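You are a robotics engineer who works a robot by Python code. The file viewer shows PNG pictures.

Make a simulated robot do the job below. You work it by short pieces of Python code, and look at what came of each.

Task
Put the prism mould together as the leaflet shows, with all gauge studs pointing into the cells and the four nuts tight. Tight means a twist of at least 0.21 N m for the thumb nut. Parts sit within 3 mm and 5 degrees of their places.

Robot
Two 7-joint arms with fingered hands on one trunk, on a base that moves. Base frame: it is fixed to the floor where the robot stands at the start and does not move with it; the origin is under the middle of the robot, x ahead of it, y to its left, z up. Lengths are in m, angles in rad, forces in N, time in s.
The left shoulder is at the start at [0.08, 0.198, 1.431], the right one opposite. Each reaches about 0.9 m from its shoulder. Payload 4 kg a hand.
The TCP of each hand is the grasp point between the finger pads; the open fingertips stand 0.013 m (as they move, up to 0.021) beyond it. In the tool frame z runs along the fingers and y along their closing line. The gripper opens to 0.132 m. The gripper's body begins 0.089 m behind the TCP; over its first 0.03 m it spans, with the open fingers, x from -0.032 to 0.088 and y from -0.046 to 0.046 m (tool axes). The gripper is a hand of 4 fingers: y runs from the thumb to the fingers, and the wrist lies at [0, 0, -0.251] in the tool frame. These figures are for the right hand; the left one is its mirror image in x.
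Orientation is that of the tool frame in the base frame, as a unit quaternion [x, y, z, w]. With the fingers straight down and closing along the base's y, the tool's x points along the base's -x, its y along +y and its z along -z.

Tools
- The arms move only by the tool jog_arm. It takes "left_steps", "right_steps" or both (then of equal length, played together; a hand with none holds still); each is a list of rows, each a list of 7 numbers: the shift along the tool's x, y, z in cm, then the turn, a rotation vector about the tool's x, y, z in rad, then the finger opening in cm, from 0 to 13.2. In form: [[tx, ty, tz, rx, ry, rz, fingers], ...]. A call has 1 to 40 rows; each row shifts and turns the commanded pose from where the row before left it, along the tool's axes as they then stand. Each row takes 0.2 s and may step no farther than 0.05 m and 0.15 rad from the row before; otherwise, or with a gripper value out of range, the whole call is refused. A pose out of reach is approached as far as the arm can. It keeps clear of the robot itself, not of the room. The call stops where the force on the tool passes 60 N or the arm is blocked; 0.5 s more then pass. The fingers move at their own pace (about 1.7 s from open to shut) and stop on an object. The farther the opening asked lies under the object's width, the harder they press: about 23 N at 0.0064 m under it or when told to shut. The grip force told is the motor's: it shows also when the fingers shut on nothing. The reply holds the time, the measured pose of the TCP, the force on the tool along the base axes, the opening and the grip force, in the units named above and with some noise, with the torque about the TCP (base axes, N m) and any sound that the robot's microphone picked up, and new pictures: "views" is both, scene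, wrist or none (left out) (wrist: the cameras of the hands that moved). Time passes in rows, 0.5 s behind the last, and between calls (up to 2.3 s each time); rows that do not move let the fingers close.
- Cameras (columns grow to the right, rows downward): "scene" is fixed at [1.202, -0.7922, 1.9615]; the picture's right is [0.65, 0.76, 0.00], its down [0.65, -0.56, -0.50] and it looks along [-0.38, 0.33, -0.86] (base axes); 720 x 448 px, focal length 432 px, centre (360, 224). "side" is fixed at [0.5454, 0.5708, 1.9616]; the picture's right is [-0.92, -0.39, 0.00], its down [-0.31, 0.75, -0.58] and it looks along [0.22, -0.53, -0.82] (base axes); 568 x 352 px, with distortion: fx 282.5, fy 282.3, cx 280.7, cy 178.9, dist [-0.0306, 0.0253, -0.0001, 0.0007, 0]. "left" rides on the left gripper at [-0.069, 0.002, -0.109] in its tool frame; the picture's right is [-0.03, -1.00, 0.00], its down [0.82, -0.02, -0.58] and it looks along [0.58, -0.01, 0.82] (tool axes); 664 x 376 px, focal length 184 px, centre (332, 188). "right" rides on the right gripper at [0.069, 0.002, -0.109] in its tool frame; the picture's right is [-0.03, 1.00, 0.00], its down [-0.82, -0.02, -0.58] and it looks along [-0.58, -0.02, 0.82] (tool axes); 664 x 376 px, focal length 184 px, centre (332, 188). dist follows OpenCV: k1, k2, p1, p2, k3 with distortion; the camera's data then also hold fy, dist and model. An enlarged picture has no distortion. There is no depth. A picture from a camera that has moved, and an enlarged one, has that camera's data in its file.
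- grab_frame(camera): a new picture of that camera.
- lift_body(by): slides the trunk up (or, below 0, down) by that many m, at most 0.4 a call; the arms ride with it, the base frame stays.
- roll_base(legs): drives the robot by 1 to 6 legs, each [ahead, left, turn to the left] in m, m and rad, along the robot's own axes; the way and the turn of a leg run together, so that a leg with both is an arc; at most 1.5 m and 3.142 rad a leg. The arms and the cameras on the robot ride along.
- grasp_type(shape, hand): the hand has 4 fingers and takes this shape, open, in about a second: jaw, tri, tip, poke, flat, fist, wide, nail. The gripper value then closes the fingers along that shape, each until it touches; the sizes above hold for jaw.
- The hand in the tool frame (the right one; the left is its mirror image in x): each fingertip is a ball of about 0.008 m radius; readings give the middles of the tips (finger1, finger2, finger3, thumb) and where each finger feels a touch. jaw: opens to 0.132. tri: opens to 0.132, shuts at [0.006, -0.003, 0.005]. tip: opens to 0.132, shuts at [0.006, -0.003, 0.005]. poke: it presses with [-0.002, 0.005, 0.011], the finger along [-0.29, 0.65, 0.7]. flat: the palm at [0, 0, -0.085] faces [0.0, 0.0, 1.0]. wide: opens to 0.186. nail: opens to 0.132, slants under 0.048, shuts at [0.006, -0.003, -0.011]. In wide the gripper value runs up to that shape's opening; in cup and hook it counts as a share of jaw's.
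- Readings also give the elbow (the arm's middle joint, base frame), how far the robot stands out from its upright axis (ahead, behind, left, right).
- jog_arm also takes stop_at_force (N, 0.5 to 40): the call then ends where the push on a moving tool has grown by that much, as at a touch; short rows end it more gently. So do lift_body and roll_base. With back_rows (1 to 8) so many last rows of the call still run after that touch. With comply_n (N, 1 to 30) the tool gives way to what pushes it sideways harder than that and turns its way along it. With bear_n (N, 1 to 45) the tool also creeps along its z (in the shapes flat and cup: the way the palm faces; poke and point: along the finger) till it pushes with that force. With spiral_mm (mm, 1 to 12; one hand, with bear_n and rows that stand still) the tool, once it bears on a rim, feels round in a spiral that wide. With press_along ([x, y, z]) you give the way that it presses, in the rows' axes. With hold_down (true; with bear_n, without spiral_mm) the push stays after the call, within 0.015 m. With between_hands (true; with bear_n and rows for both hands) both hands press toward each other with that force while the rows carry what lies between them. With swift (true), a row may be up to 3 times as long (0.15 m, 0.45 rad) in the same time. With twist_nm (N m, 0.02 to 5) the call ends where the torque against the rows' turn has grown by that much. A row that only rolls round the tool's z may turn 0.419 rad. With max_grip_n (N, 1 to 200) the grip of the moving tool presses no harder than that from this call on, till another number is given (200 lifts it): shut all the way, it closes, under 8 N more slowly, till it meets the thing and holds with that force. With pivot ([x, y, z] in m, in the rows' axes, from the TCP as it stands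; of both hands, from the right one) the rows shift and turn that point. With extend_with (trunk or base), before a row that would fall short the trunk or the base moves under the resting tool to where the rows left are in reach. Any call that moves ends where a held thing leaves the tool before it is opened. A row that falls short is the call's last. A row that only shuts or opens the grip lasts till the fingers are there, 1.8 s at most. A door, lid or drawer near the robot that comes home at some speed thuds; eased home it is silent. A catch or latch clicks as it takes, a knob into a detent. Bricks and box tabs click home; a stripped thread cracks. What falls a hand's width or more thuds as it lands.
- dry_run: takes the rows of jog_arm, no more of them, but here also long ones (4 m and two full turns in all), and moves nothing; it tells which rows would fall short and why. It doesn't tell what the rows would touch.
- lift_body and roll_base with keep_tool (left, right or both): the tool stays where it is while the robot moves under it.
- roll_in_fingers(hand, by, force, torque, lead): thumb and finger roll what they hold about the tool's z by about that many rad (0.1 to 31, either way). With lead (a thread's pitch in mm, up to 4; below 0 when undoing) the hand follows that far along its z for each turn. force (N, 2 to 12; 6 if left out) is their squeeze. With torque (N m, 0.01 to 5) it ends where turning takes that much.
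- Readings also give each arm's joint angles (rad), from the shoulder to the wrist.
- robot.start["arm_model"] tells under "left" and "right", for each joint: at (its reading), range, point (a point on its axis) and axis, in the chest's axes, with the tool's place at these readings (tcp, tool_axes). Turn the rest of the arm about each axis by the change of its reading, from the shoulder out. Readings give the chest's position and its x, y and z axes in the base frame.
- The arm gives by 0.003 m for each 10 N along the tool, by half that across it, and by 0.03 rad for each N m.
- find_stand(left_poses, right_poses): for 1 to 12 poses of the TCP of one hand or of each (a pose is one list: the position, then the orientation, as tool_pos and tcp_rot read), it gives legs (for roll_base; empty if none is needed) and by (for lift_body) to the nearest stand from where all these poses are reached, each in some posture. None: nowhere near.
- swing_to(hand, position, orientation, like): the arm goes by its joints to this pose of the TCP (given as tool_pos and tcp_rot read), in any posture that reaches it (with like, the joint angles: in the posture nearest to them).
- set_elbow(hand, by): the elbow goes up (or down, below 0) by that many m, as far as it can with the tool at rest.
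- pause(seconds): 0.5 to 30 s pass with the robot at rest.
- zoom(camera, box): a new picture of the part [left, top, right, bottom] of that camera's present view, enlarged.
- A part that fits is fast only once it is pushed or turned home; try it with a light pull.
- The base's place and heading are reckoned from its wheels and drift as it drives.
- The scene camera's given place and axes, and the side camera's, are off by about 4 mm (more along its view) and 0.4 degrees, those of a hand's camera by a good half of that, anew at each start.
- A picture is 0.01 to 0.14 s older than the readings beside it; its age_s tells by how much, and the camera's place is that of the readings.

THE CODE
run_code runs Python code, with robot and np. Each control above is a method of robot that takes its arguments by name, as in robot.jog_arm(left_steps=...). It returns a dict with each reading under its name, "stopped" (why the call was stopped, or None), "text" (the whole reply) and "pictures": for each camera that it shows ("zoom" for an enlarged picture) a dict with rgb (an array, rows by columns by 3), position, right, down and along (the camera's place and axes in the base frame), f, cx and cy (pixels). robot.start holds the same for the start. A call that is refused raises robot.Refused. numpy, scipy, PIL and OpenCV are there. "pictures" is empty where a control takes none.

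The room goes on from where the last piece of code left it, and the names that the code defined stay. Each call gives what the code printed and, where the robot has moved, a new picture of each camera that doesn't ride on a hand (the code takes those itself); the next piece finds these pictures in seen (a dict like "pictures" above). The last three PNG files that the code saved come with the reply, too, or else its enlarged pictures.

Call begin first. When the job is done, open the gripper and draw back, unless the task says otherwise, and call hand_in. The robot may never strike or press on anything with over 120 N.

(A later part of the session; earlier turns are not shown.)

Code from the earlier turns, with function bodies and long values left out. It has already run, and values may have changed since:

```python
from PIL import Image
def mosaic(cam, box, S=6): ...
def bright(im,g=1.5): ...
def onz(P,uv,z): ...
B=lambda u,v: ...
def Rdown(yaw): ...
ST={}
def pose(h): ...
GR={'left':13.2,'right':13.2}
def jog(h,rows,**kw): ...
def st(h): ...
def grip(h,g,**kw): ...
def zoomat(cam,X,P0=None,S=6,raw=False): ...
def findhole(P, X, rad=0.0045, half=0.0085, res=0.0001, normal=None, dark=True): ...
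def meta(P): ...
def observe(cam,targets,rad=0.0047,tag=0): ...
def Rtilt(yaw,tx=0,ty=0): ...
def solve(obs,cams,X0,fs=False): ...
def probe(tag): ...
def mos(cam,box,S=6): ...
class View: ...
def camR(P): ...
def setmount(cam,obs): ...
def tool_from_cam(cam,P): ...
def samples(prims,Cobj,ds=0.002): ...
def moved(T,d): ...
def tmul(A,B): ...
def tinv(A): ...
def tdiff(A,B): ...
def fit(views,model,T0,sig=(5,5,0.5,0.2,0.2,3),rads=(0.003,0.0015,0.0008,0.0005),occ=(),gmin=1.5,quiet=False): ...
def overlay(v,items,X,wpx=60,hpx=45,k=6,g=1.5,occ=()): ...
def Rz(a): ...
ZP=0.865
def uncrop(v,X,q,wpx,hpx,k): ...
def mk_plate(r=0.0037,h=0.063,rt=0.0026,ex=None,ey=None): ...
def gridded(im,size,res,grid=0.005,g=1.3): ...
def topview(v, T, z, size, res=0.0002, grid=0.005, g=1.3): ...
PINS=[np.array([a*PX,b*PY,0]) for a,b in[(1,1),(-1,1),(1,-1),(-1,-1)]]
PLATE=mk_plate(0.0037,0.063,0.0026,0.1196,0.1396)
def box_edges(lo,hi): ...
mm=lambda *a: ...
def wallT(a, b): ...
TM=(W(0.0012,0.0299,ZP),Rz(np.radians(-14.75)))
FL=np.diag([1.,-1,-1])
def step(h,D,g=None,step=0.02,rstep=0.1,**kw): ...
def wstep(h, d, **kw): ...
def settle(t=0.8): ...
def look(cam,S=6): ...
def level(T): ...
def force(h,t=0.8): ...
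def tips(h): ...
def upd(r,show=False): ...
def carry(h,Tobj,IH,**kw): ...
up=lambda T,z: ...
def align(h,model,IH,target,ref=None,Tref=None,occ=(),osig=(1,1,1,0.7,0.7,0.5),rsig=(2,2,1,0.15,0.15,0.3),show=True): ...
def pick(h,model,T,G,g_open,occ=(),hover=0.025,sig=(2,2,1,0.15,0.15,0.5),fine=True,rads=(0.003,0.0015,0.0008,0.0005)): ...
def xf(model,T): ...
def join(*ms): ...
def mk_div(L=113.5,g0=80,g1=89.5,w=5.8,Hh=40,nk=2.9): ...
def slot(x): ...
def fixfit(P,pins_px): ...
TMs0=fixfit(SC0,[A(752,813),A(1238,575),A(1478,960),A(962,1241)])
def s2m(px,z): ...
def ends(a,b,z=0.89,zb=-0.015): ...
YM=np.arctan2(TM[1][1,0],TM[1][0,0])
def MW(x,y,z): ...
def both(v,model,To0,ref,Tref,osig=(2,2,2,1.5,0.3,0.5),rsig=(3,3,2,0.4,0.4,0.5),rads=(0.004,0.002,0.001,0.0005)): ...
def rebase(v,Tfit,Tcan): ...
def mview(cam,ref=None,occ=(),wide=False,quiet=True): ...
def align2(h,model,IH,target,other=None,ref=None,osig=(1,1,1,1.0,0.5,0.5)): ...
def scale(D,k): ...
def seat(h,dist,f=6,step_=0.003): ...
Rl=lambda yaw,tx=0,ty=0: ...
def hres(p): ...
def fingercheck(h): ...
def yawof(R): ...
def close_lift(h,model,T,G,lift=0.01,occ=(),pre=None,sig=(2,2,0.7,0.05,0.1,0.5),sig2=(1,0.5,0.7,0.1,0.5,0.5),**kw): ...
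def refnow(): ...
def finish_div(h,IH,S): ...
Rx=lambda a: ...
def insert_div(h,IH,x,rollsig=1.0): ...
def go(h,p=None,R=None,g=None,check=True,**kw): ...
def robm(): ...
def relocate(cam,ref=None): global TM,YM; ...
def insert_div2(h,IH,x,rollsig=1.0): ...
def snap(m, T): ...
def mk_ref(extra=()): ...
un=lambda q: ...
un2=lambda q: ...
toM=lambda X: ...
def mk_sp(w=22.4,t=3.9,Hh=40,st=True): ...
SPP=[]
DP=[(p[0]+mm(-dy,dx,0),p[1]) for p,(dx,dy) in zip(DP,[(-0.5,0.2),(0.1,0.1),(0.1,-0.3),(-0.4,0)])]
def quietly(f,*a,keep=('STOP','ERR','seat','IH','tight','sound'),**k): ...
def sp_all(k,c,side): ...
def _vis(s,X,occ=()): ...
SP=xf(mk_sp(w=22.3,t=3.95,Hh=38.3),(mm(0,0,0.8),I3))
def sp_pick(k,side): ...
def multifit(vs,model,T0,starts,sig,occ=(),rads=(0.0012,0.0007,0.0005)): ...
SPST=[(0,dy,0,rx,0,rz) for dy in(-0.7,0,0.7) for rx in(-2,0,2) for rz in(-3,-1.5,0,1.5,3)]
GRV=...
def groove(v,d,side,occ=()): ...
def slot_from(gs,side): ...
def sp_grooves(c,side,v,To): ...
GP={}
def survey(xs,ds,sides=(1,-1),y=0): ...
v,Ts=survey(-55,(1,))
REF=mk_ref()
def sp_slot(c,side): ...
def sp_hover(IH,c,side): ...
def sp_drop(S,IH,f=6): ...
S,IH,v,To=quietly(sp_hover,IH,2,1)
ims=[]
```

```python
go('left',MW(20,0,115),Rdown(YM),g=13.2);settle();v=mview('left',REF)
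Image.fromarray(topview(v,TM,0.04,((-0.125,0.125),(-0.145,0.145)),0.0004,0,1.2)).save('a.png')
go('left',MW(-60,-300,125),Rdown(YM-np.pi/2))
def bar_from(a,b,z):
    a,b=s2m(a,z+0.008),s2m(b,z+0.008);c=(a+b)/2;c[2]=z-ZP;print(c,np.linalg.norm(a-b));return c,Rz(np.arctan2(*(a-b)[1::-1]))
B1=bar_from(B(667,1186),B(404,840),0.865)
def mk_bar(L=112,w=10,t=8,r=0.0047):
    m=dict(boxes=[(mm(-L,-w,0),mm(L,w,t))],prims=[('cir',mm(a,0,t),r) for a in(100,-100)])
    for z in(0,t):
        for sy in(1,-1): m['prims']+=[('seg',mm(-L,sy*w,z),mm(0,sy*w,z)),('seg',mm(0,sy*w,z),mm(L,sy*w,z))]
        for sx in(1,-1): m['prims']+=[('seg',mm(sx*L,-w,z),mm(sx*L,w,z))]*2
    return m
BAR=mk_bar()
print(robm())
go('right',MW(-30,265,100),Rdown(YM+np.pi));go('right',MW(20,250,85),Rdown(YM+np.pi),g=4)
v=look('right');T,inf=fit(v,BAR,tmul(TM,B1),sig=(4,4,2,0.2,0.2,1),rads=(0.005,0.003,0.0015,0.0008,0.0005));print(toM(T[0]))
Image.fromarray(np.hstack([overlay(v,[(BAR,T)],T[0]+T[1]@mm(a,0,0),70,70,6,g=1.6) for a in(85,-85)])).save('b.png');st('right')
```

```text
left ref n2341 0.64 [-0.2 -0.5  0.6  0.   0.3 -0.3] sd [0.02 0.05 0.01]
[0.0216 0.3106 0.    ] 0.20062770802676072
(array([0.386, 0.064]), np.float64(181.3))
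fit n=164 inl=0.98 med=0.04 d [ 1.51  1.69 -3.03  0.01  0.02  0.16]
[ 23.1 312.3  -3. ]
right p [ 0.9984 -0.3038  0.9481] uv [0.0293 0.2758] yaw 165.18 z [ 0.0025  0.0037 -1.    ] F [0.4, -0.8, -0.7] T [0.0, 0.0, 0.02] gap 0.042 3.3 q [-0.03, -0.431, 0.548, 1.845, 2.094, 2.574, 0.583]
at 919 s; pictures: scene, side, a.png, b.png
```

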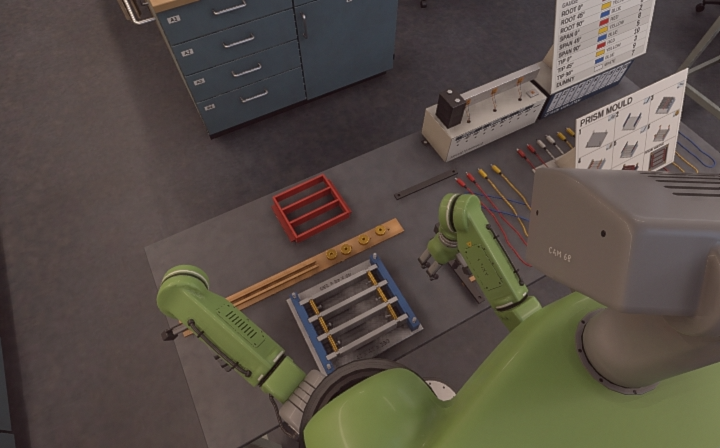

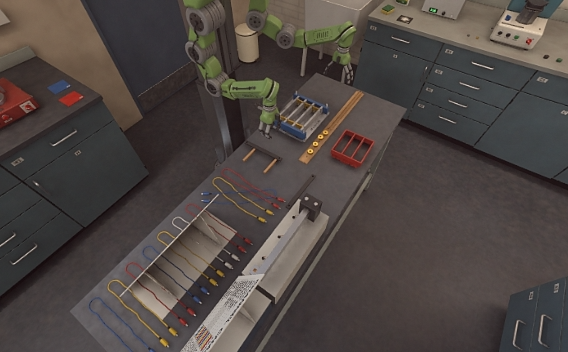

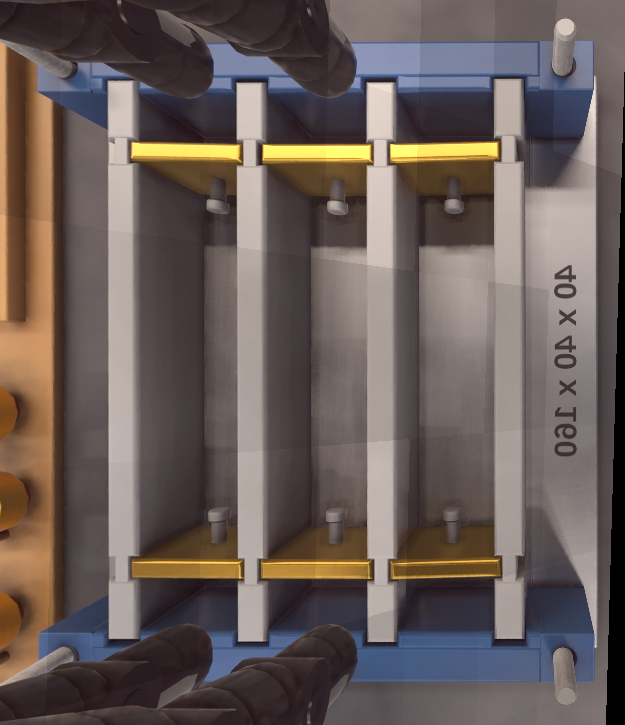

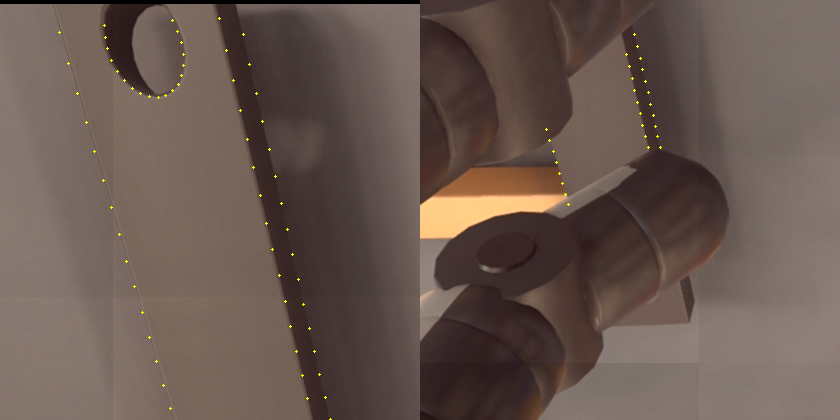

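```python
Tb=tmul(tinv(TM),T)
print([((Tb[1].T@(s2m(p,0.862)-Tb[0]))*1000).round(1) for p in[B(440,848),B(449,862),B(606,1068),B(616,1080)]])
GBAR=(mm(25,0,8.5),FL)
try:
    v,T,D=pick('right',BAR,T,GBAR,3.0,sig=(2,2,0.7,0.1,0.1,0.5),hover=0.03)
    r=step('right',D,step=0.005,stop_at_force=3)
    v=look('right');T,inf=fit(v,BAR,T,sig=(2,2,0.7,0.1,0.1,0.5));print(tdiff(tmul(T,GBAR),v.Tt))
    Image.fromarray(overlay(v,[(BAR,T)],v.Tt[0]+v.Tt[1]@mm(20,0,0),160,270,2.5,g=1.5)).save('b.png')
finally: st('right')
```

```text
[array([-93.5,  15.8,   0. ]), array([-85.2,  15.1,   0. ]), array([37.7, 14.4,  0. ]), array([44.7, 14.7,  0. ])]
fit n=256 inl=0.96 med=0.08 d [ 0.98  0.11  0.28 -0.    0.02 -0.11]
fit n=256 inl=0.96 med=0.07 d [-0.65  0.07  0.12 -0.    0.02  0.08]
to grasp [ 0.31  0.03 21.12 -0.07 -0.16 -0.03]
STOPPED: stopped in row 5 (right hand): the force on the tool changed by as much as was asked; the commanded pose now lies on the row's line, as far along as the tool got
fit n=256 inl=0.95 med=0.09 d [ 0.21  0.78  0.56 -0.    0.05  0.02]
[ 0.8292 -0.2286 -7.3997  0.0734  0.2556  0.0794]
right p [ 1.0444 -0.246   0.8789] uv [0.062 0.342] yaw 166.91 z [ 0.002  -0.0002 -1.    ] F [0.4, -0.5, -0.1] T [-0.01, 0.01, 0.01] gap 0.0308 0.1 q [0.227, -0.436, 0.347, 1.843, 2.374, 2.185, 0.571]
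at 925 s; pictures: scene, side, b.png
```

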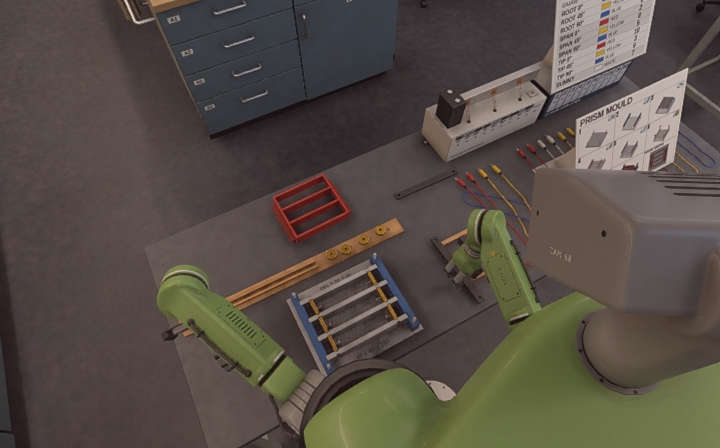

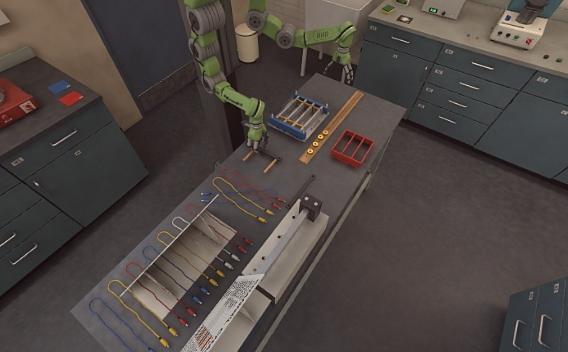

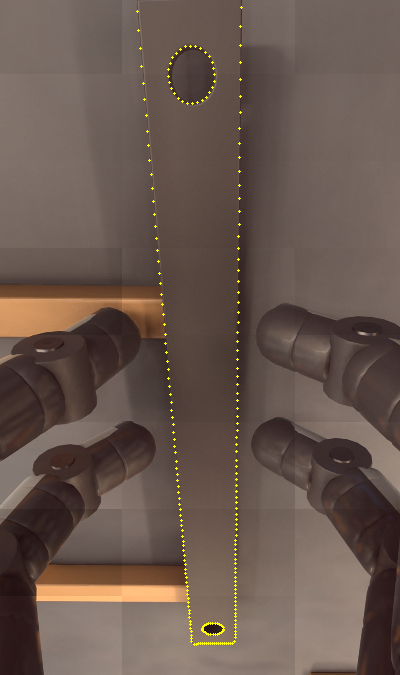

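```python
wstep('right',[0,0,0.06]);T=(T[0],T[1]@Rz(np.pi))
go('right',tmul(T,GBAR)[0]+[0,0,0.07],Rdown(YM-np.pi/2))
v,T,D=quietly(pick,'right',BAR,T,GBAR,3.0,sig=(2,2,0.7,0.1,0.1,0.5),hover=0.03)
r=step('right',D,step=0.005,stop_at_force=3);assert not r['stopped']
v,T,IH=close_lift('right',BAR,T,GBAR,pre=2.5,max_grip_n=16,sig2=(1,0.5,0.7,1.5,1,0.5));print('IH',tdiff(GBAR,tinv(IH)).round(2));st('right')
Image.fromarray(overlay(v,[(BAR,T)],v.Tt[0]+v.Tt[1]@mm(20,0,0),160,270,2,g=1.5)).save('b.png')
```

```text
to grasp [ 0.24 -0.34 20.92 -0.07 -0.13 -0.27]
fit n=239 inl=0.87 med=0.09 d [ 0.04  0.53 -0.15 -0.    0.02 -0.36]
tool in obj [ 0.62  0.15  0.91  0.08  0.06 -0.7 ]
gap 0.0154 F 16.1 tips [[17.5, 16.0, 4.9], [-18.1, 14.7, 5.9], [-17.2, -15.0, 5.3], [18.4, -13.9, 5.0]] touch [[18.8, 11.4, 5.0], [-18.1, 10.8, 5.0], [-19.2, -9.7, 5.4], [17.7, -9.1, 5.0]]
F [-0.2, 0.4, -1.8] [0.04, 0.11, 0.04]
fit n=239 inl=0.95 med=0.05 d [ 0.14 -0.01 -0.35 -0.31 -0.36 -0.09]
IH [ 0.53  0.14  0.73  0.39 -0.29 -0.79]
right p [ 0.9936 -0.2378  0.8811] uv [0.0106 0.3392] yaw -12.74 z [-0.004   0.0004 -1.    ] F [-0.2, 0.4, -1.8] T [0.04, 0.11, 0.04] gap 0.0155 15.8 q [0.185, -0.536, 0.831, 1.374, 2.456, 2.047, -2.454]
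at 942 s; pictures: scene, side, b.png
```

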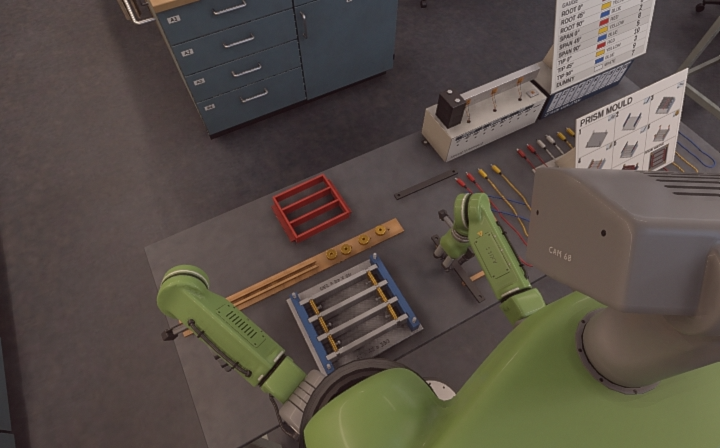

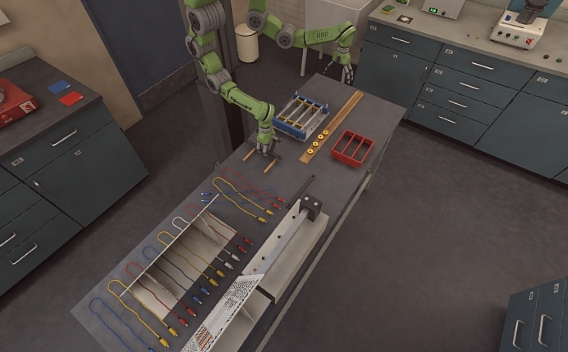

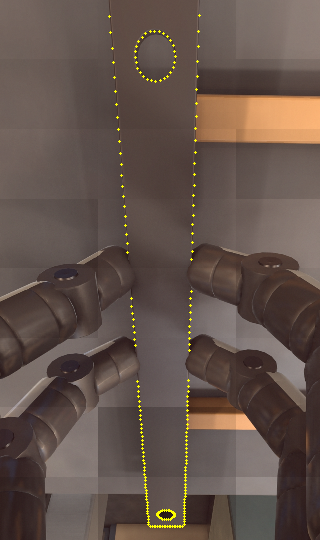

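```python
THR=dict(prims=[('cyl',p+[0,0,0.043],p+[0,0,0.060],0.0039) for p in PINS]*2+[('cir',p+[0,0,0.063],0.0026) for p in PINS])
REF=mk_ref([THR]+[snap(SP,s_) for s_ in SPP])
def bar_hover(IH,S,side):
    carry('right',tmul(TM,up((S[0]+mm(0,-side*22,0),S[1]),0.045)),IH,step=0.02)
    carry('right',tmul(TM,up((S[0]+mm(0,-side*22,0),S[1]),0.032)),IH,step=0.01,stop_at_force=3)
    vs,To,D,IH=align2('right',BAR,IH,up(S,0.027),None,REF,osig=(0.7,0.5,0.5,1,0.7,0.5))
    T,inf=fit(vs[0],dict(prims=THR['prims']+PLATE['prims']),TM,sig=(1,1,0.3,0.05,0.05,0.2),occ=[(To,BAR['boxes']),(TM,REF['boxes'])],rads=(0.0015,0.0008,0.0005));print('pins vs ref',inf['sd'].round(2))
    step('right',D,step=0.01)
    for i in range(4):
        vs,To,D,IH=align2('right',BAR,IH,up(S,0.027),None,REF,osig=(0.3,0.3,0.3,0.5,0.3,0.3));e=tdiff(tmul(TM,up(S,0.027)),To)
        if abs(e[0])<0.5 and abs(e[1])+abs(e[5])*1.7<0.8: break
        step('right',scale(D,0.6))
    Image.fromarray(overlay(vs[0],[(BAR,To),(THR,TM)],To[0]+To[1]@mm(100,0,4),60,50,7,g=1.3)).save('b.png')
    return IH
wstep('right',[0,0,0.09],step=0.015)
SB=(mm(0,-118,40),Rz(np.pi))
IH=bar_hover(IH,SB,-1)
```

```text
right ref n1826 0.68 [-0.2  0.1 -0.3  0.2  0.1 -0.1] sd [0.03 0.04 0.02]
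  obj n239 0.97 [ 0.12 -0.   -0.52 -0.01 -0.98 -0.01]  ERR [  0.54 -23.04   4.2   -0.03  -0.81   0.41]
fit n=317 inl=0.67 med=0.13 d [-0.19 -0.02 -0.46 -0.03 -0.   -0.04]
pins vs ref [0.06 0.09 0.1  0.03 0.04 0.03]
  right ref n1644 0.73 [ 1.6  1.9 -0.4  0.3 -0.1  0.1] sd [0.04 0.08 0.02]
  obj n239 0.93 [-0.05  0.13  0.03 -0.15  0.28  0.31]  ERR [ 0.94  1.23  1.41  0.15 -0.33  0.03]
  right ref n1644 0.70 [ 0.3  1.   0.6  0.  -0.1  0.1] sd [0.04 0.07 0.02]
  obj n239 0.96 [-0.05 -0.01 -0.1  -0.12  0.02  0.01]  ERR [ 0.01  0.06 -1.65 -0.15  0.06  0.06]
at 954 s; pictures: scene, side, b.png
```

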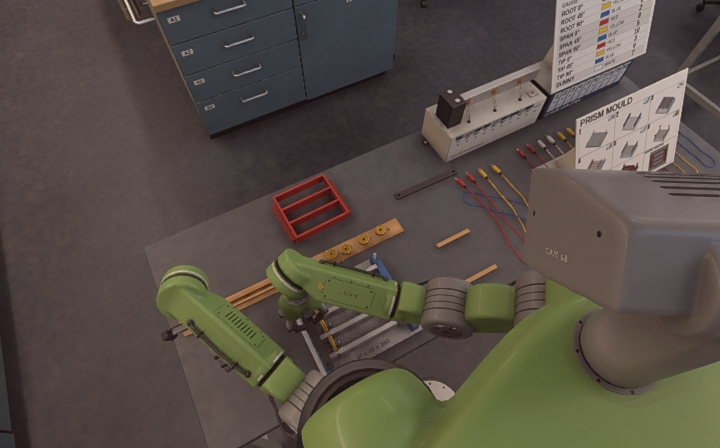

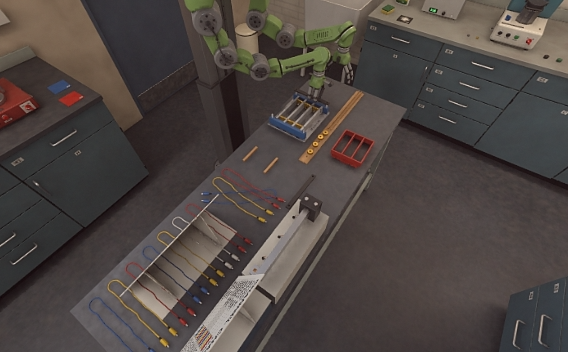

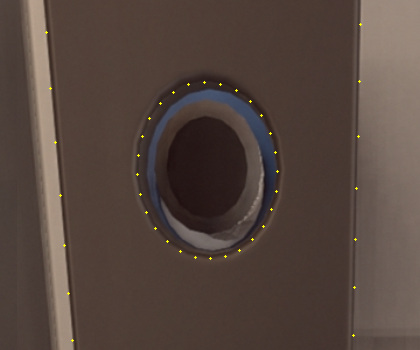

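```python
def bar_down(IH,S):
    r=seat('right',0.012,3,0.001)
    vs,To,D,IH=align2('right',BAR,IH,S,None,REF,osig=(0.7,0.5,0.5,1,1.5,0.5));e=tdiff(tmul(TM,S),To)
    if r['stopped'] and e[2]>17: return False,IH
    r=seat('right',(e[2]+1)/1000,4,0.002)
    vs,To,D,IH=align2('right',BAR,IH,S,None,REF,osig=(0.7,0.5,0.5,1,1.5,0.5));e=tdiff(tmul(TM,S),To);tips('right')
    return e[2]<5,IH
ok,IH=bar_down(IH,SB);assert ok
grip('right',2.2);grip('right',2.8);wstep('right',[0,0,0.06])
settle();v=mview('right',REF,[(tmul(TM,SB),BAR['boxes'])]);T,inf=fit(v,BAR,tmul(TM,SB),sig=(1,1,2,0.5,0.5,0.5))
REF=mk_ref([THR,snap(BAR,SB)]+[snap(SP,s_) for s_ in SPP])
go('right',MW(-100,150,125),Rdown(YM+np.pi/2))
P=mosaic('scene',[385,160,470,205]);Image.fromarray(bright(P['rgb'],1.6)).save('a.png')
```

```text
seat dz -11.9 [ 0.5 -0.3 -3.1] [-0.1  0.6 -3.1]
  right ref n1732 0.68 [ 0.5  1.3 -0.2  0.1 -0.1 -0.1] sd [0.04 0.06 0.02]
  obj n239 0.92 [-0.14 -0.04 -0.18 -0.06 -0.06  0.16]  ERR [ 0.36  0.65 13.78 -0.14  0.06  0.23]
seat dz -13.9 [-0.5 -1.2 -1.7] [-1.3  0.2 -1.5]
  right ref n1682 0.70 [ 0.5  1.   0.5  0.4 -0.1 -0.1] sd [0.04 0.05 0.02]
  obj n239 0.91 [ 0.19 -0.06 -0.07 -0.06 -0.06  0.06]  ERR [ 0.39  0.58  0.55  0.09 -0.01  0.26]
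gap 0.0152 F 16.0 tips [[18.4, 15.2, 5.2], [-18.1, 14.7, 5.9], [-17.2, -15.0, 5.3], [17.7, -14.6, 5.1]] touch [[18.4, 10.7, 5.5], [-19.0, 10.2, 5.0], [-17.8, -10.1, 5.0], [18.5, -9.1, 4.9]]
  right ref n2093 0.66 [-0.7 -0.1 -0.6  0.2  0.2  0.1] sd [0.03 0.05 0.02]
fit n=336 inl=0.89 med=0.10 d [ 0.1  -0.14  0.3  -0.18  0.23  0.31]
at 977 s; pictures: scene, side, a.png
```

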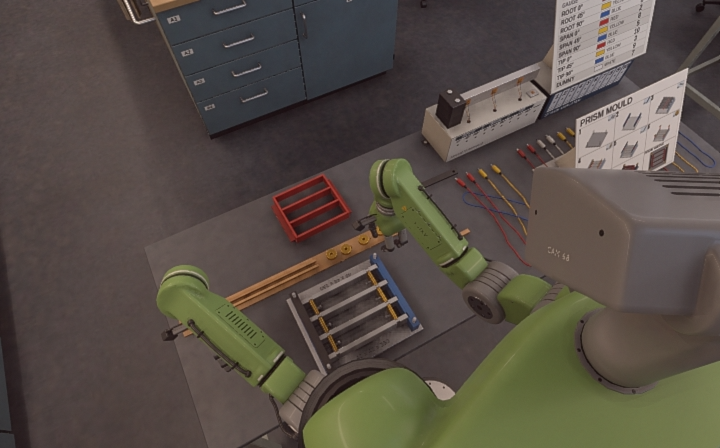

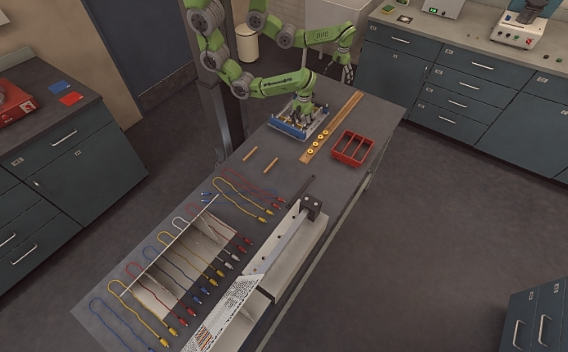

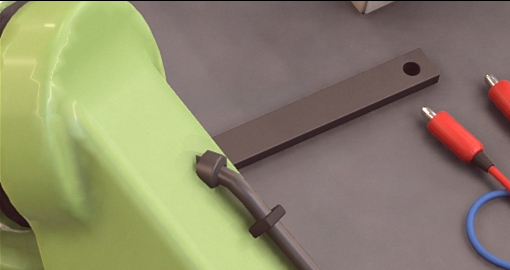

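```python
r=upd(robot.roll_base(legs=[[0.09,0,0]]));print(robm())
upd(robot.grasp_type(shape='nail',hand='right'));GR['right']=13.2
a=onz(P,(411,68),0.858);a=tinv(TMs0)[0]+tinv(TMs0)[1]@a;print(a)
B2=(np.array([a[0]-0.002,a[1]-0.1,-0.015]),Rz(-np.pi/2-0.02))
GB2=(mm(22,0,0),FL);T=tmul(TM,B2);H=up(tmul(T,GB2),0.07)
go('right',H[0]+[0,0,0.03],H[1],g=3.2);go('right',H[0],H[1]);st('right');tips('right')
v=look('right');T,inf,out=multifit(v,BAR,T,[(dx,dy,0,0,0,rz) for dx in(-4,0,4) for dy in(-5,0,5) for rz in(-1.5,1.5)],(4,4,0.7,0.1,0.1,1.5),rads=(0.003,0.0015,0.0007));print(inf['inl'],toM(T[0]))
Image.fromarray(overlay(v,[(BAR,T)],v.Tt[0]+v.Tt[1]@mm(20,0,20),260,270,2,g=1.5)).save('b.png')
```

```text
(array([0.294, 0.062]), np.float64(181.6))
[-0.2646  0.501  -0.007 ]
right p [ 0.7561 -0.1006  0.9191] uv [-0.2507  0.4227] yaw 73.99 z [-0.006 -0.002 -1.   ] F [-0.7, 0.1, 0.0] T [-0.03, -0.01, -0.01] gap 0.0297 0.0 q [0.274, 0.387, 0.197, 1.155, 2.398, 2.154, 2.164]
gap 0.0297 F 0.0 tips [[18.1, 23.7, -11.1], [-17.5, 23.8, -11.0], [-17.8, -23.9, -11.3], [18.4, -23.5, -9.3]] touch []
0.7738095238095238 [-262.   402.4  -14.4]
at 984 s; pictures: scene, side, b.png
```

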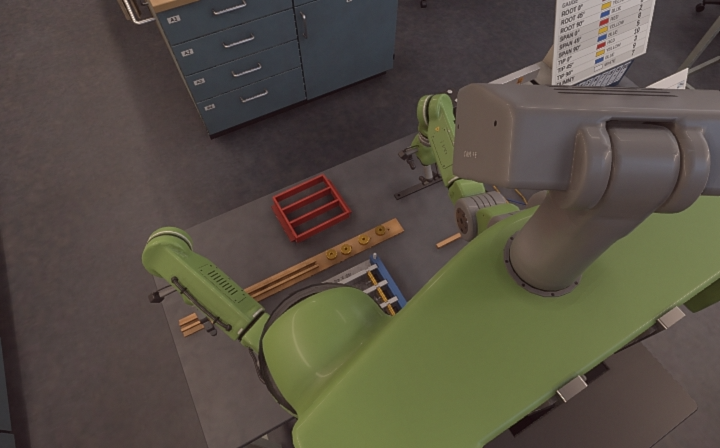

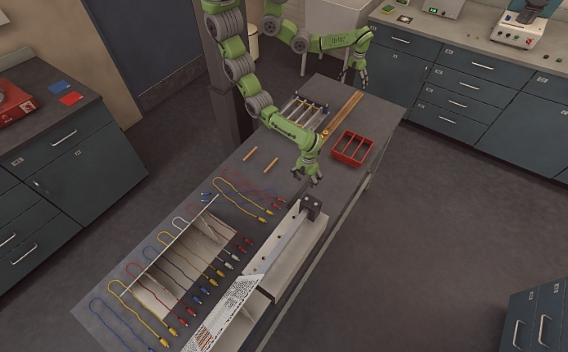

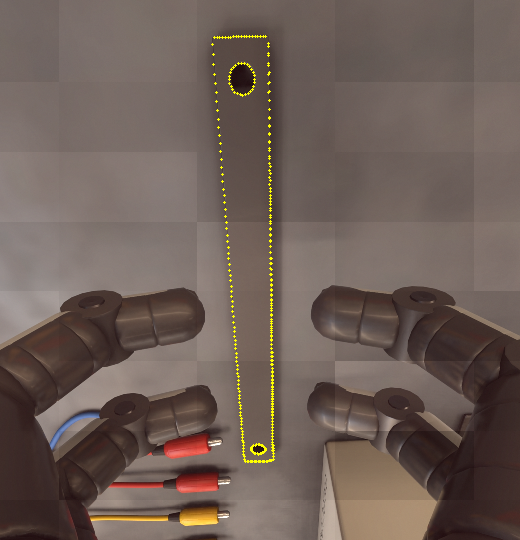

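```python
v,T,D=quietly(pick,'right',BAR,T,(mm(22,0,4),FL),3.2,sig=(2,2,0.7,0.1,0.1,0.5),hover=0.025)
r=step('right',D,step=0.005,stop_at_force=3);print(pose('right')[0][2])
r=jog('right',[[0,0,0,0,0,0,3.2]]*8,bear_n=3);print(pose('right')[0][2],ST['right_ft_force']);tips('right')
r=jog('right',[[0,0,0,0,0,0,0]]*2,bear_n=3,max_grip_n=8);print(pose('right')[0][2],ST['right_ft_force']);tips('right')
v=look('right');T,inf=fit(v,BAR,level(T),sig=(2,2,1,1,0.5,1));IH=tmul(tinv(v.Tt),T);print(tdiff(GB2,tinv(IH)))
wstep('right',[0,0,0.012],step=0.004);print(force('right'));tips('right')
v=look('right');T,inf=fit(v,BAR,tmul(v.Tt,IH),sig=(1,1,3,2,3,1),rads=(0.005,0.003,0.0015,0.0007));IH=tmul(tinv(v.Tt),T);print(tdiff(GB2,tinv(IH)),toM(T[0]))
Image.fromarray(overlay(v,[(BAR,T)],v.Tt[0]+v.Tt[1]@mm(20,0,0),200,290,2.2,g=1.5)).save('b.png')
```

```text
to grasp [ 0.58  1.06 18.4   0.09 -0.18 -0.02]
0.8546
0.847 [0.1, 0.0, 3.3]
gap 0.0317 F 0.1 tips [[18.1, 23.7, -11.1], [-17.5, 23.8, -11.0], [-17.8, -23.9, -11.3], [19.1, -23.9, -11.6]] touch [[16.5, 19.2, -2.9], [-20.1, 19.1, -2.9], [-19.4, -19.0, -3.1], [18.1, -23.6, -2.3]]
0.8473 [0.8, -0.2, 4.5]
gap 0.0186 F 3.0 tips [[17.4, 16.1, -10.2], [-17.8, 15.9, -9.4], [-18.4, -17.0, -10.6], [17.8, -17.6, -10.7]] touch [[17.9, 9.7, -6.8], [-19.5, 11.3, -5.9], [-19.2, -11.9, -5.7], [18.4, -11.2, -9.3]]
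fit n=214 inl=0.83 med=0.11 d [-0.14  0.92 -0.74 -0.08  0.42  0.22]
[-0.63    1.255   3.8305  0.0147  0.6203  0.3495]
(array([ 0. ,  0.4, -1.9]), array([-0.02,  0.01,  0.02]))
gap 0.0168 F 7.9 tips [[18.2, 15.5, -11.5], [-17.6, 14.8, -11.3], [-18.3, -16.1, -12.0], [17.6, -16.9, -11.8]] touch [[18.1, 8.9, -11.4], [-18.0, 9.5, -11.2], [-18.5, -11.3, -10.3], [18.6, -11.7, -11.3]]
fit n=282 inl=0.83 med=0.08 d [ 0.04 -0.17 -1.73 -1.84 -1.25  0.33]
[-0.7264  1.1337  2.6031  1.8505 -0.6334  0.6941] [-262.7  401.5   -5.9]
at 995 s; pictures: scene, side, b.png
```

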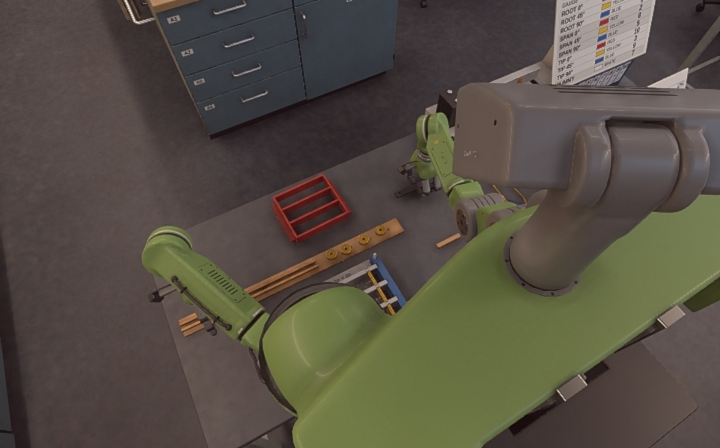

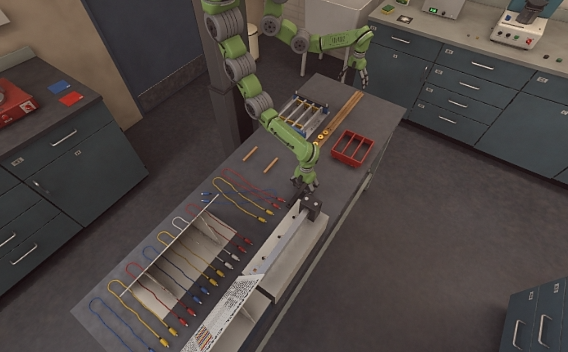

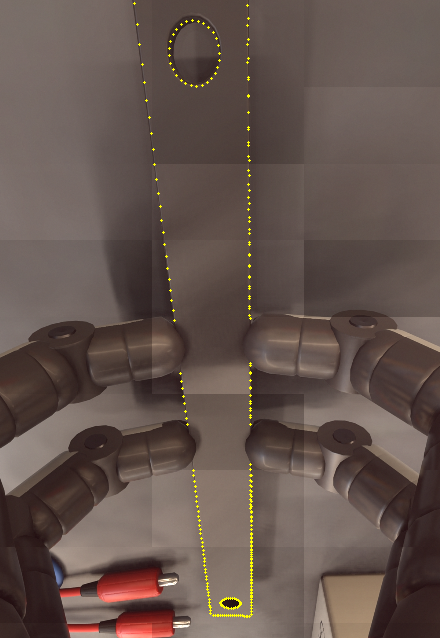

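```python
print([(s2m(p,0.862)*1000).round(1) for p in[B(445,855),B(600,779),B(611,1074),B(766,993)]])
wstep('right',[0,0,0.02],step=0.005)
carry('right',tmul(TM,(mm(-215,375,14),Rz(-np.pi/2))),IH,step=0.008)
r=upd(robot.roll_base(legs=[[-0.105,0,0]]));print(robm(),force('right'));tips('right')
carry('right',tmul(TM,(mm(-75,362,14),Rz(0))),IH,step=0.008,rstep=0.05)
carry('right',tmul(TM,(mm(-2,358,14),Rz(0))),IH,step=0.008,rstep=0.05)
v=look('right');T,inf=fit(v,BAR,tmul(v.Tt,IH),sig=(1,1,3,2,3,1),rads=(0.005,0.003,0.0015,0.0007));IH=tmul(tinv(v.Tt),T);print(tdiff(GB2,tinv(IH)),toM(T[0]));st('right')
Image.fromarray(overlay(v,[(BAR,T)],v.Tt[0]+v.Tt[1]@mm(20,0,0),260,290,1.8,g=1.5)).save('b.png')
```

```text
[array([-66.6, 325. ,  -3. ]), array([-65.4, 414.9,  -3. ]), array([ 63.8, 328.3,  -3. ]), array([ 65. , 415.5,  -3. ])]
STOPPED: stopped in leg 1: the held thing left the tool; the commanded pose is now the measured one
(array([0.406, 0.067]), np.float64(181.6)) (array([ 0.5, -0.1, -0.6]), array([ 0.  ,  0.01, -0.01]))
gap 0.0002 F 8.4 tips [[18.0, 5.6, -10.7], [-17.7, 5.0, -11.2], [-17.8, -5.7, -10.7], [18.9, -6.0, -10.3]] touch []
fit n=261 inl=0.00 med=0.19 d [ 0.    0.13  0.22 -0.06  0.14 -0.08]
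[-0.7182  1.2279  2.7675  1.906  -0.4913  0.6071] [ -2.8 358.7  14.8]
right p [ 1.0272 -0.1957  0.8783] uv [0.0344 0.3875] yaw 164.59 z [-0.0022  0.0285 -0.9996] F [-0.1, -0.5, -0.4] T [0.03, -0.04, 0.01] gap 0.0002 8.3 q [0.316, -0.312, 0.429, 1.632, 2.375, 2.147, 0.543]
at 1012 s; pictures: scene, side, b.png
```

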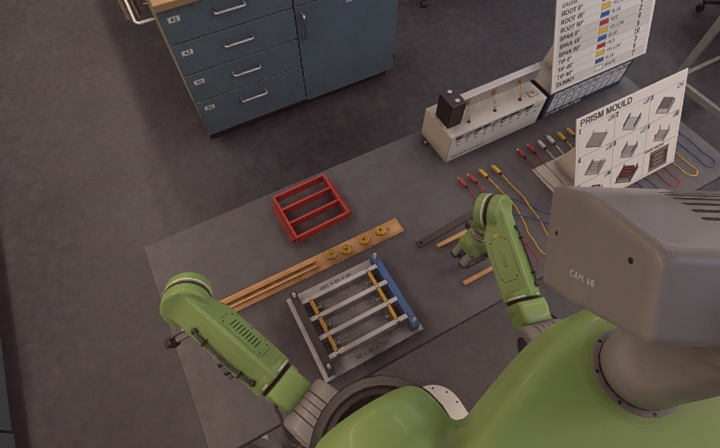

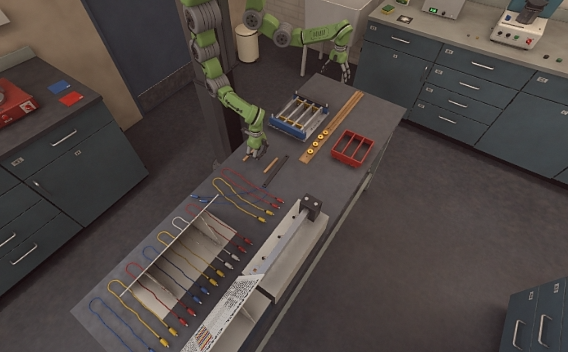

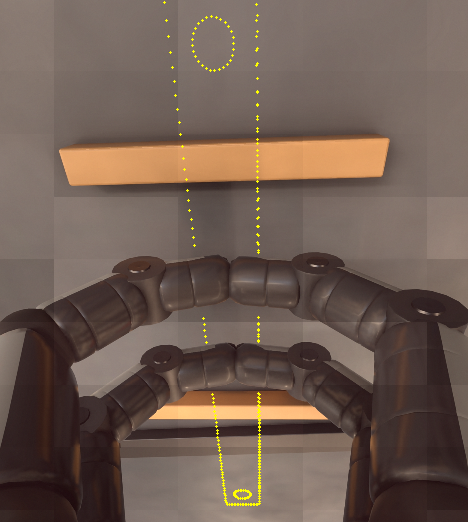

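```python
wstep('right',[0,0,0.07]);go('right',MW(-100,340,95),Rdown(YM+np.pi/2),g=9)
v=look('right')
Image.fromarray(topview(v,TM,-0.007,((-0.2,0.02),(0.22,0.56)),0.0004,0.02,1.5)).save('b.png')
```

```text
at 1017 s; pictures: scene, side, b.png
```

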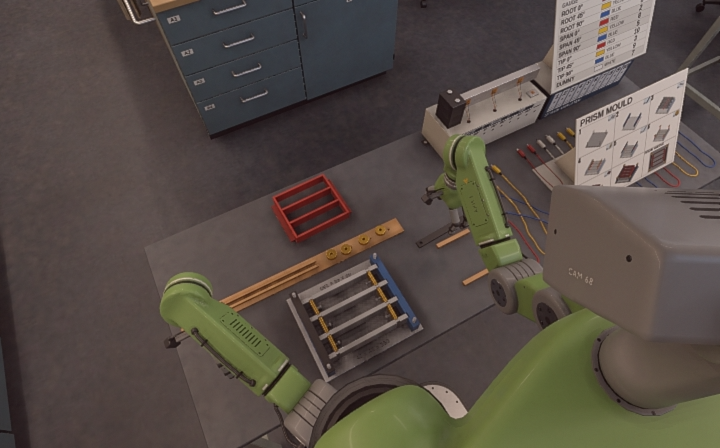

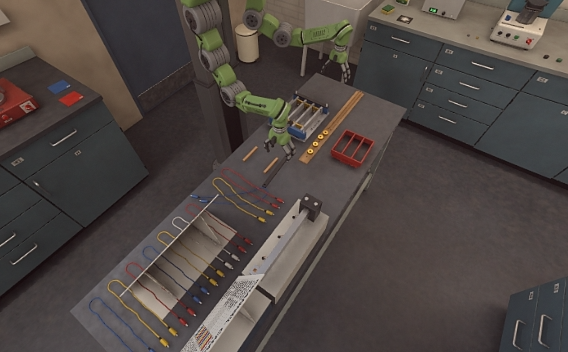

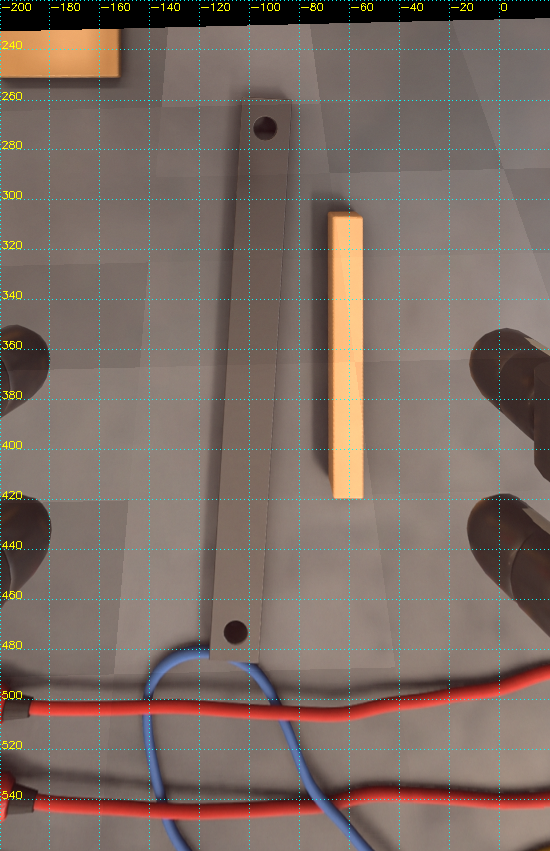

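```python
T=tmul(TM,(mm(-100,372,-15),Rz(-np.pi/2+np.arctan2(12,201))))
T,inf=fit(v,BAR,T,sig=(3,3,0.7,0.3,0.5,1));print(toM(T[0]),tdiff(level(T),T))
upd(robot.grasp_type(shape='jaw',hand='right'));GR['right']=13.2
grip('right',0.3,max_grip_n=200)
H=tmul(level(T),(mm(0,0,30),FL));go('right',H[0],H[1],step=0.01)
r=wstep('right',[0,0,-0.014],step=0.002,stop_at_force=3)
r=jog('right',[[0,0,0,0,0,0,0.3]]*4,bear_n=6);tips('right')
r=wstep('right',TM[1]@mm(-42,0,0),step=0.003,bear_n=6);print(ST['right_ft_force'])
wstep('right',[0,0,0.06])
upd(robot.grasp_type(shape='nail',hand='right'));GR['right']=13.2;grip('right',3.2)
T=(T[0]+TM[1]@mm(-41,0,0),T[1])
v=look('right');T,inf,out=multifit(v,BAR,level(T),[(dx,dy,0,0,0,rz) for dx in(-3,0,3) for dy in(-4,0,4) for rz in(-1.5,1.5)],(4,4,0.7,0.1,0.1,1.5),rads=(0.003,0.0015,0.0007));print(inf['inl'],toM(T[0]))
Image.fromarray(overlay(v,[(BAR,T)],v.Tt[0]+v.Tt[1]@mm(20,0,20),260,270,1.6,g=1.5)).save('b.png')
```

```text
fit n=336 inl=0.85 med=0.06 d [ 0.65  0.42  0.4   0.06  0.59 -0.1 ]
[-99.5 371.4 -14.6] [ 0.      0.      0.      0.0601  0.5871 -0.0003]
STOPPED: stopped in row 6 (right hand): the force on the tool changed by as much as was asked; the commanded pose now lies on the row's line, as far along as the tool got
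gap 0.0039 F 0.1 tips [[18.3, 8.6, 4.9], [-17.5, 9.3, 5.2], [-18.1, -10.0, 5.3], [19.3, -8.4, 4.8]] touch [[20.0, 6.2, 13.9], [-17.0, 8.1, 14.2], [-16.7, -7.9, 13.9], [23.4, -9.4, 14.1]]
[0.1, 0.3, 0.4]
numpy/_core/fromnumeric.py:3860: RuntimeWarning: Mean of empty slice.
  return _methods._mean(a, axis=axis, dtype=dtype,
numpy/_core/_methods.py:144: RuntimeWarning: invalid value encountered in scalar divide
  ret = ret.dtype.type(ret / rcount)
0.2986111111111111 [-133.4  369.6  -14.6]
at 1037 s; pictures: scene, side, b.png
```

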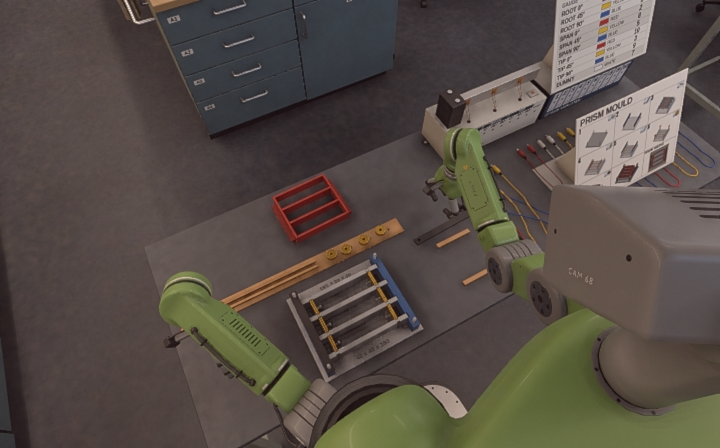

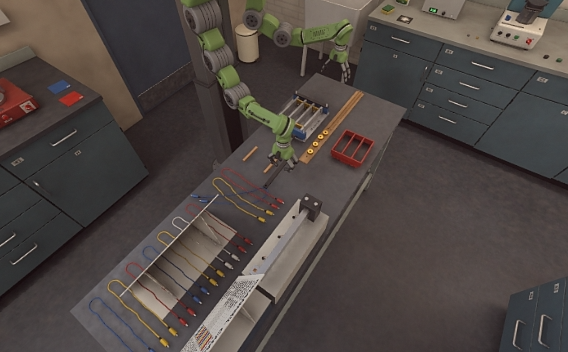

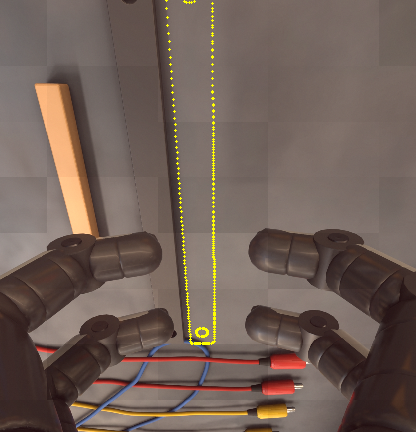

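```python
go('right',MW(-110,340,90),Rdown(YM+np.pi/2),g=9)
v=look('right')
T,inf,out=multifit(v,BAR,tmul(TM,(mm(-112,371,-15),Rz(-np.pi/2+0.05))),[(0,dy,0,0,0,rz) for dy in(-8,-4,0,4,8) for rz in(-3,-1.5,0,1.5,3)],(4,4,0.7,0.1,0.5,1.5),rads=(0.003,0.0015,0.0007));print(inf['inl'],toM(T[0]),tdiff(TM,T))
Image.fromarray(topview(v,TM,-0.007,((-0.2,-0.03),(0.24,0.52)),0.0005,0.02,1.5)).save('b.png')
```

```text
0.8720238095238095 [-107.3  372.1  -14.5] [-107.2838  372.1189  -14.5217    0.3393    0.3541  -87.8712]
at 1039 s; pictures: scene, side, b.png
```

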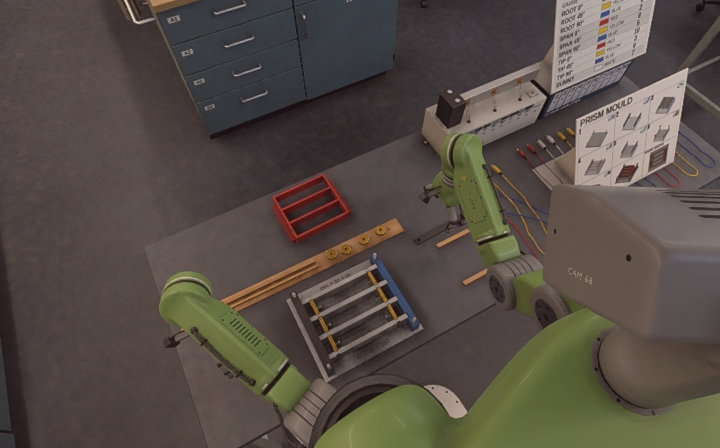

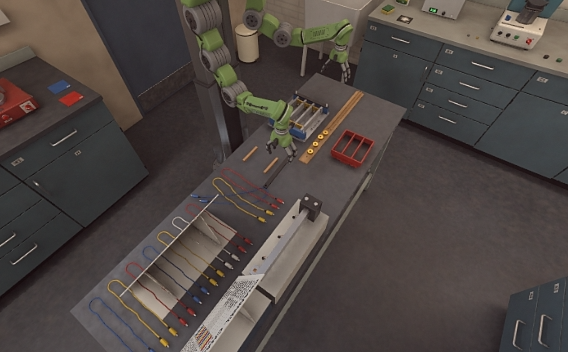

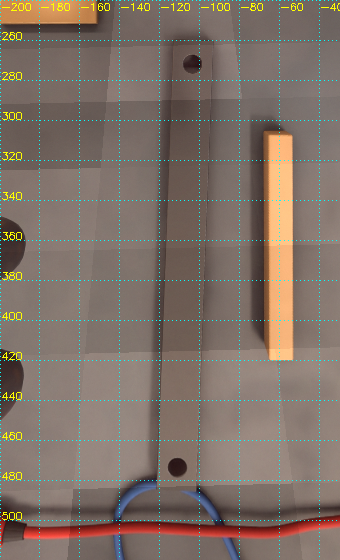

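```python
upd(robot.grasp_type(shape='jaw',hand='right'));GR['right']=13.2;grip('right',2.7)
v,T,D=quietly(pick,'right',BAR,level(T),(mm(0,0,15.5),FL),2.7,sig=(2,2,0.7,0.1,0.1,0.5),hover=0.02)
r=step('right',D,step=0.003,stop_at_force=3);print(pose('right')[0][2]);tips('right')
r=wstep('right',T[1]@mm(0,-34,0)*np.sign((T[1]@[0,1,0])@TM[1][:,0]),step=0.003,stop_at_force=8);print(ST['right_ft_force'])
wstep('right',TM[1]@mm(2,0,0));wstep('right',[0,0,0.06])
upd(robot.grasp_type(shape='nail',hand='right'));GR['right']=13.2;grip('right',3.2)
T=(T[0]+TM[1]@mm(-30,0,0),T[1])
v=look('right');T,inf,out=multifit(v,BAR,level(T),[(dx,dy,0,0,0,rz) for dx in(-3,0,3) for dy in(-4,0,4) for rz in(-3,-1,1,3)],(4,4,0.7,0.1,0.1,1.5),rads=(0.003,0.0015,0.0007));print(inf['inl'],tdiff(TM,T))
Image.fromarray(overlay(v,[(BAR,T)],v.Tt[0]+v.Tt[1]@mm(20,0,20),260,270,1.6,g=1.5)).save('b.png')
```

```text
to grasp [-0.37 -0.79 13.13  0.05 -0.07 -0.01]
0.8647
gap 0.0264 F 0.0 tips [[18.4, 20.6, 5.6], [-17.0, 21.1, 5.1], [-18.1, -21.6, 4.9], [18.0, -22.3, 5.5]] touch []
[1.0, -0.8, 0.0]
0.9302325581395349 [-136.3807  373.2571  -16.7309   -0.0128   -0.0054  -88.0887]
at 1057 s; pictures: scene, side, b.png
```

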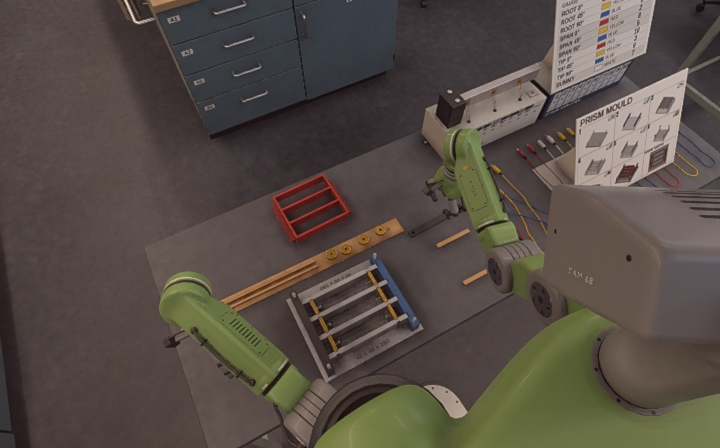

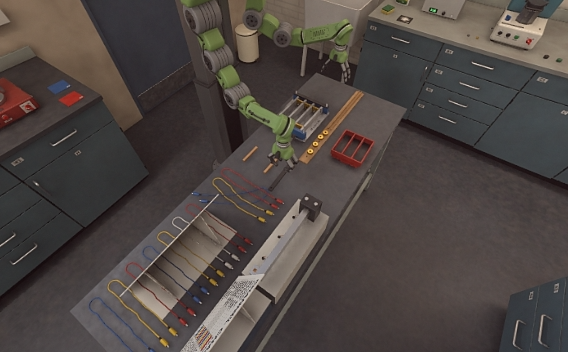

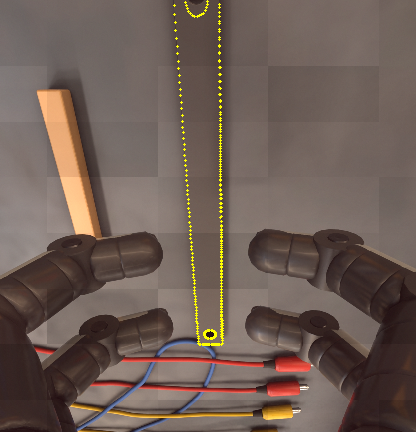

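```python
GB2=(mm(0,0,0),FL)
v,T,D=quietly(pick,'right',BAR,T,(mm(0,0,4),FL),3.2,sig=(2,2,0.7,0.1,0.1,0.5),hover=0.025)
r=step('right',D,step=0.005,stop_at_force=3)
r=jog('right',[[0,0,0,0,0,0,3.2]]*10,bear_n=7);print(pose('right')[0][2],ST['right_ft_force'])
r=jog('right',[[0,0,0,0,0,0,0]]*14,bear_n=7,max_grip_n=16);print(pose('right')[0][2],ST['right_ft_force']);tips('right')
v=look('right');T,inf=fit(v,BAR,level(T),sig=(2,2,1,1,0.5,1));IH=tmul(tinv(v.Tt),T);print(tdiff(GB2,tinv(IH)))
wstep('right',[0,0,0.009],step=0.003)
for i in range(3):
    settle(3);v=look('right');T,inf=fit(v,BAR,tmul(v.Tt,IH),sig=(0.3,1,3,2,1,1),quiet=True);IH=tmul(tinv(v.Tt),T);print(inf['inl'],tdiff(GB2,tinv(IH)),toM(T[0]),ST['right_ft_force']);
tips('right')
Image.fromarray(overlay(v,[(BAR,T)],v.Tt[0],200,200,2.2,g=1.5)).save('b.png')
```

```text
to grasp [-0.76 -0.11 17.8   0.24 -0.13 -0.18]
0.8477 [1.8, -1.2, 6.9]
0.8467 [0.5, -0.5, 7.9]
gap 0.0168 F 15.9 tips [[17.7, 15.5, -12.3], [-18.7, 13.9, -11.8], [-17.3, -15.7, -11.8], [17.8, -16.3, -12.3]] touch [[18.2, 10.1, -8.8], [-17.8, 10.0, -8.1], [-19.8, -11.6, -8.0], [17.9, -12.5, -8.5]]
fit n=169 inl=0.98 med=0.05 d [-0.95 -0.05  0.62  0.08 -0.03  0.35]
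[-0.0081  1.6381  2.447  -0.27   -0.0472  0.0231]
0.9939759036144579 [ 0.0061  1.6042  2.3858 -0.0866 -0.079   0.0793] [-135.9  375.   -11.7] [0.2, -0.2, -3.7]
1.0 [ 0.0233  1.588   2.3931  0.0146 -0.081   0.0796] [-136.   375.   -11.7] [0.8, 0.0, -1.7]
1.0 [ 0.04    1.5921  2.3869 -0.0121 -0.0845  0.081 ] [-136.   375.   -11.7] [0.1, -0.9, -2.9]
gap 0.0161 F 15.6 tips [[18.3, 13.9, -12.2], [-18.7, 13.9, -11.8], [-17.3, -15.7, -11.8], [17.8, -16.3, -12.3]] touch [[18.1, 9.0, -9.8], [-18.0, 8.9, -9.0], [-17.9, -11.0, -8.1], [18.1, -11.0, -10.7]]
at 1081 s; pictures: scene, side, b.png
```

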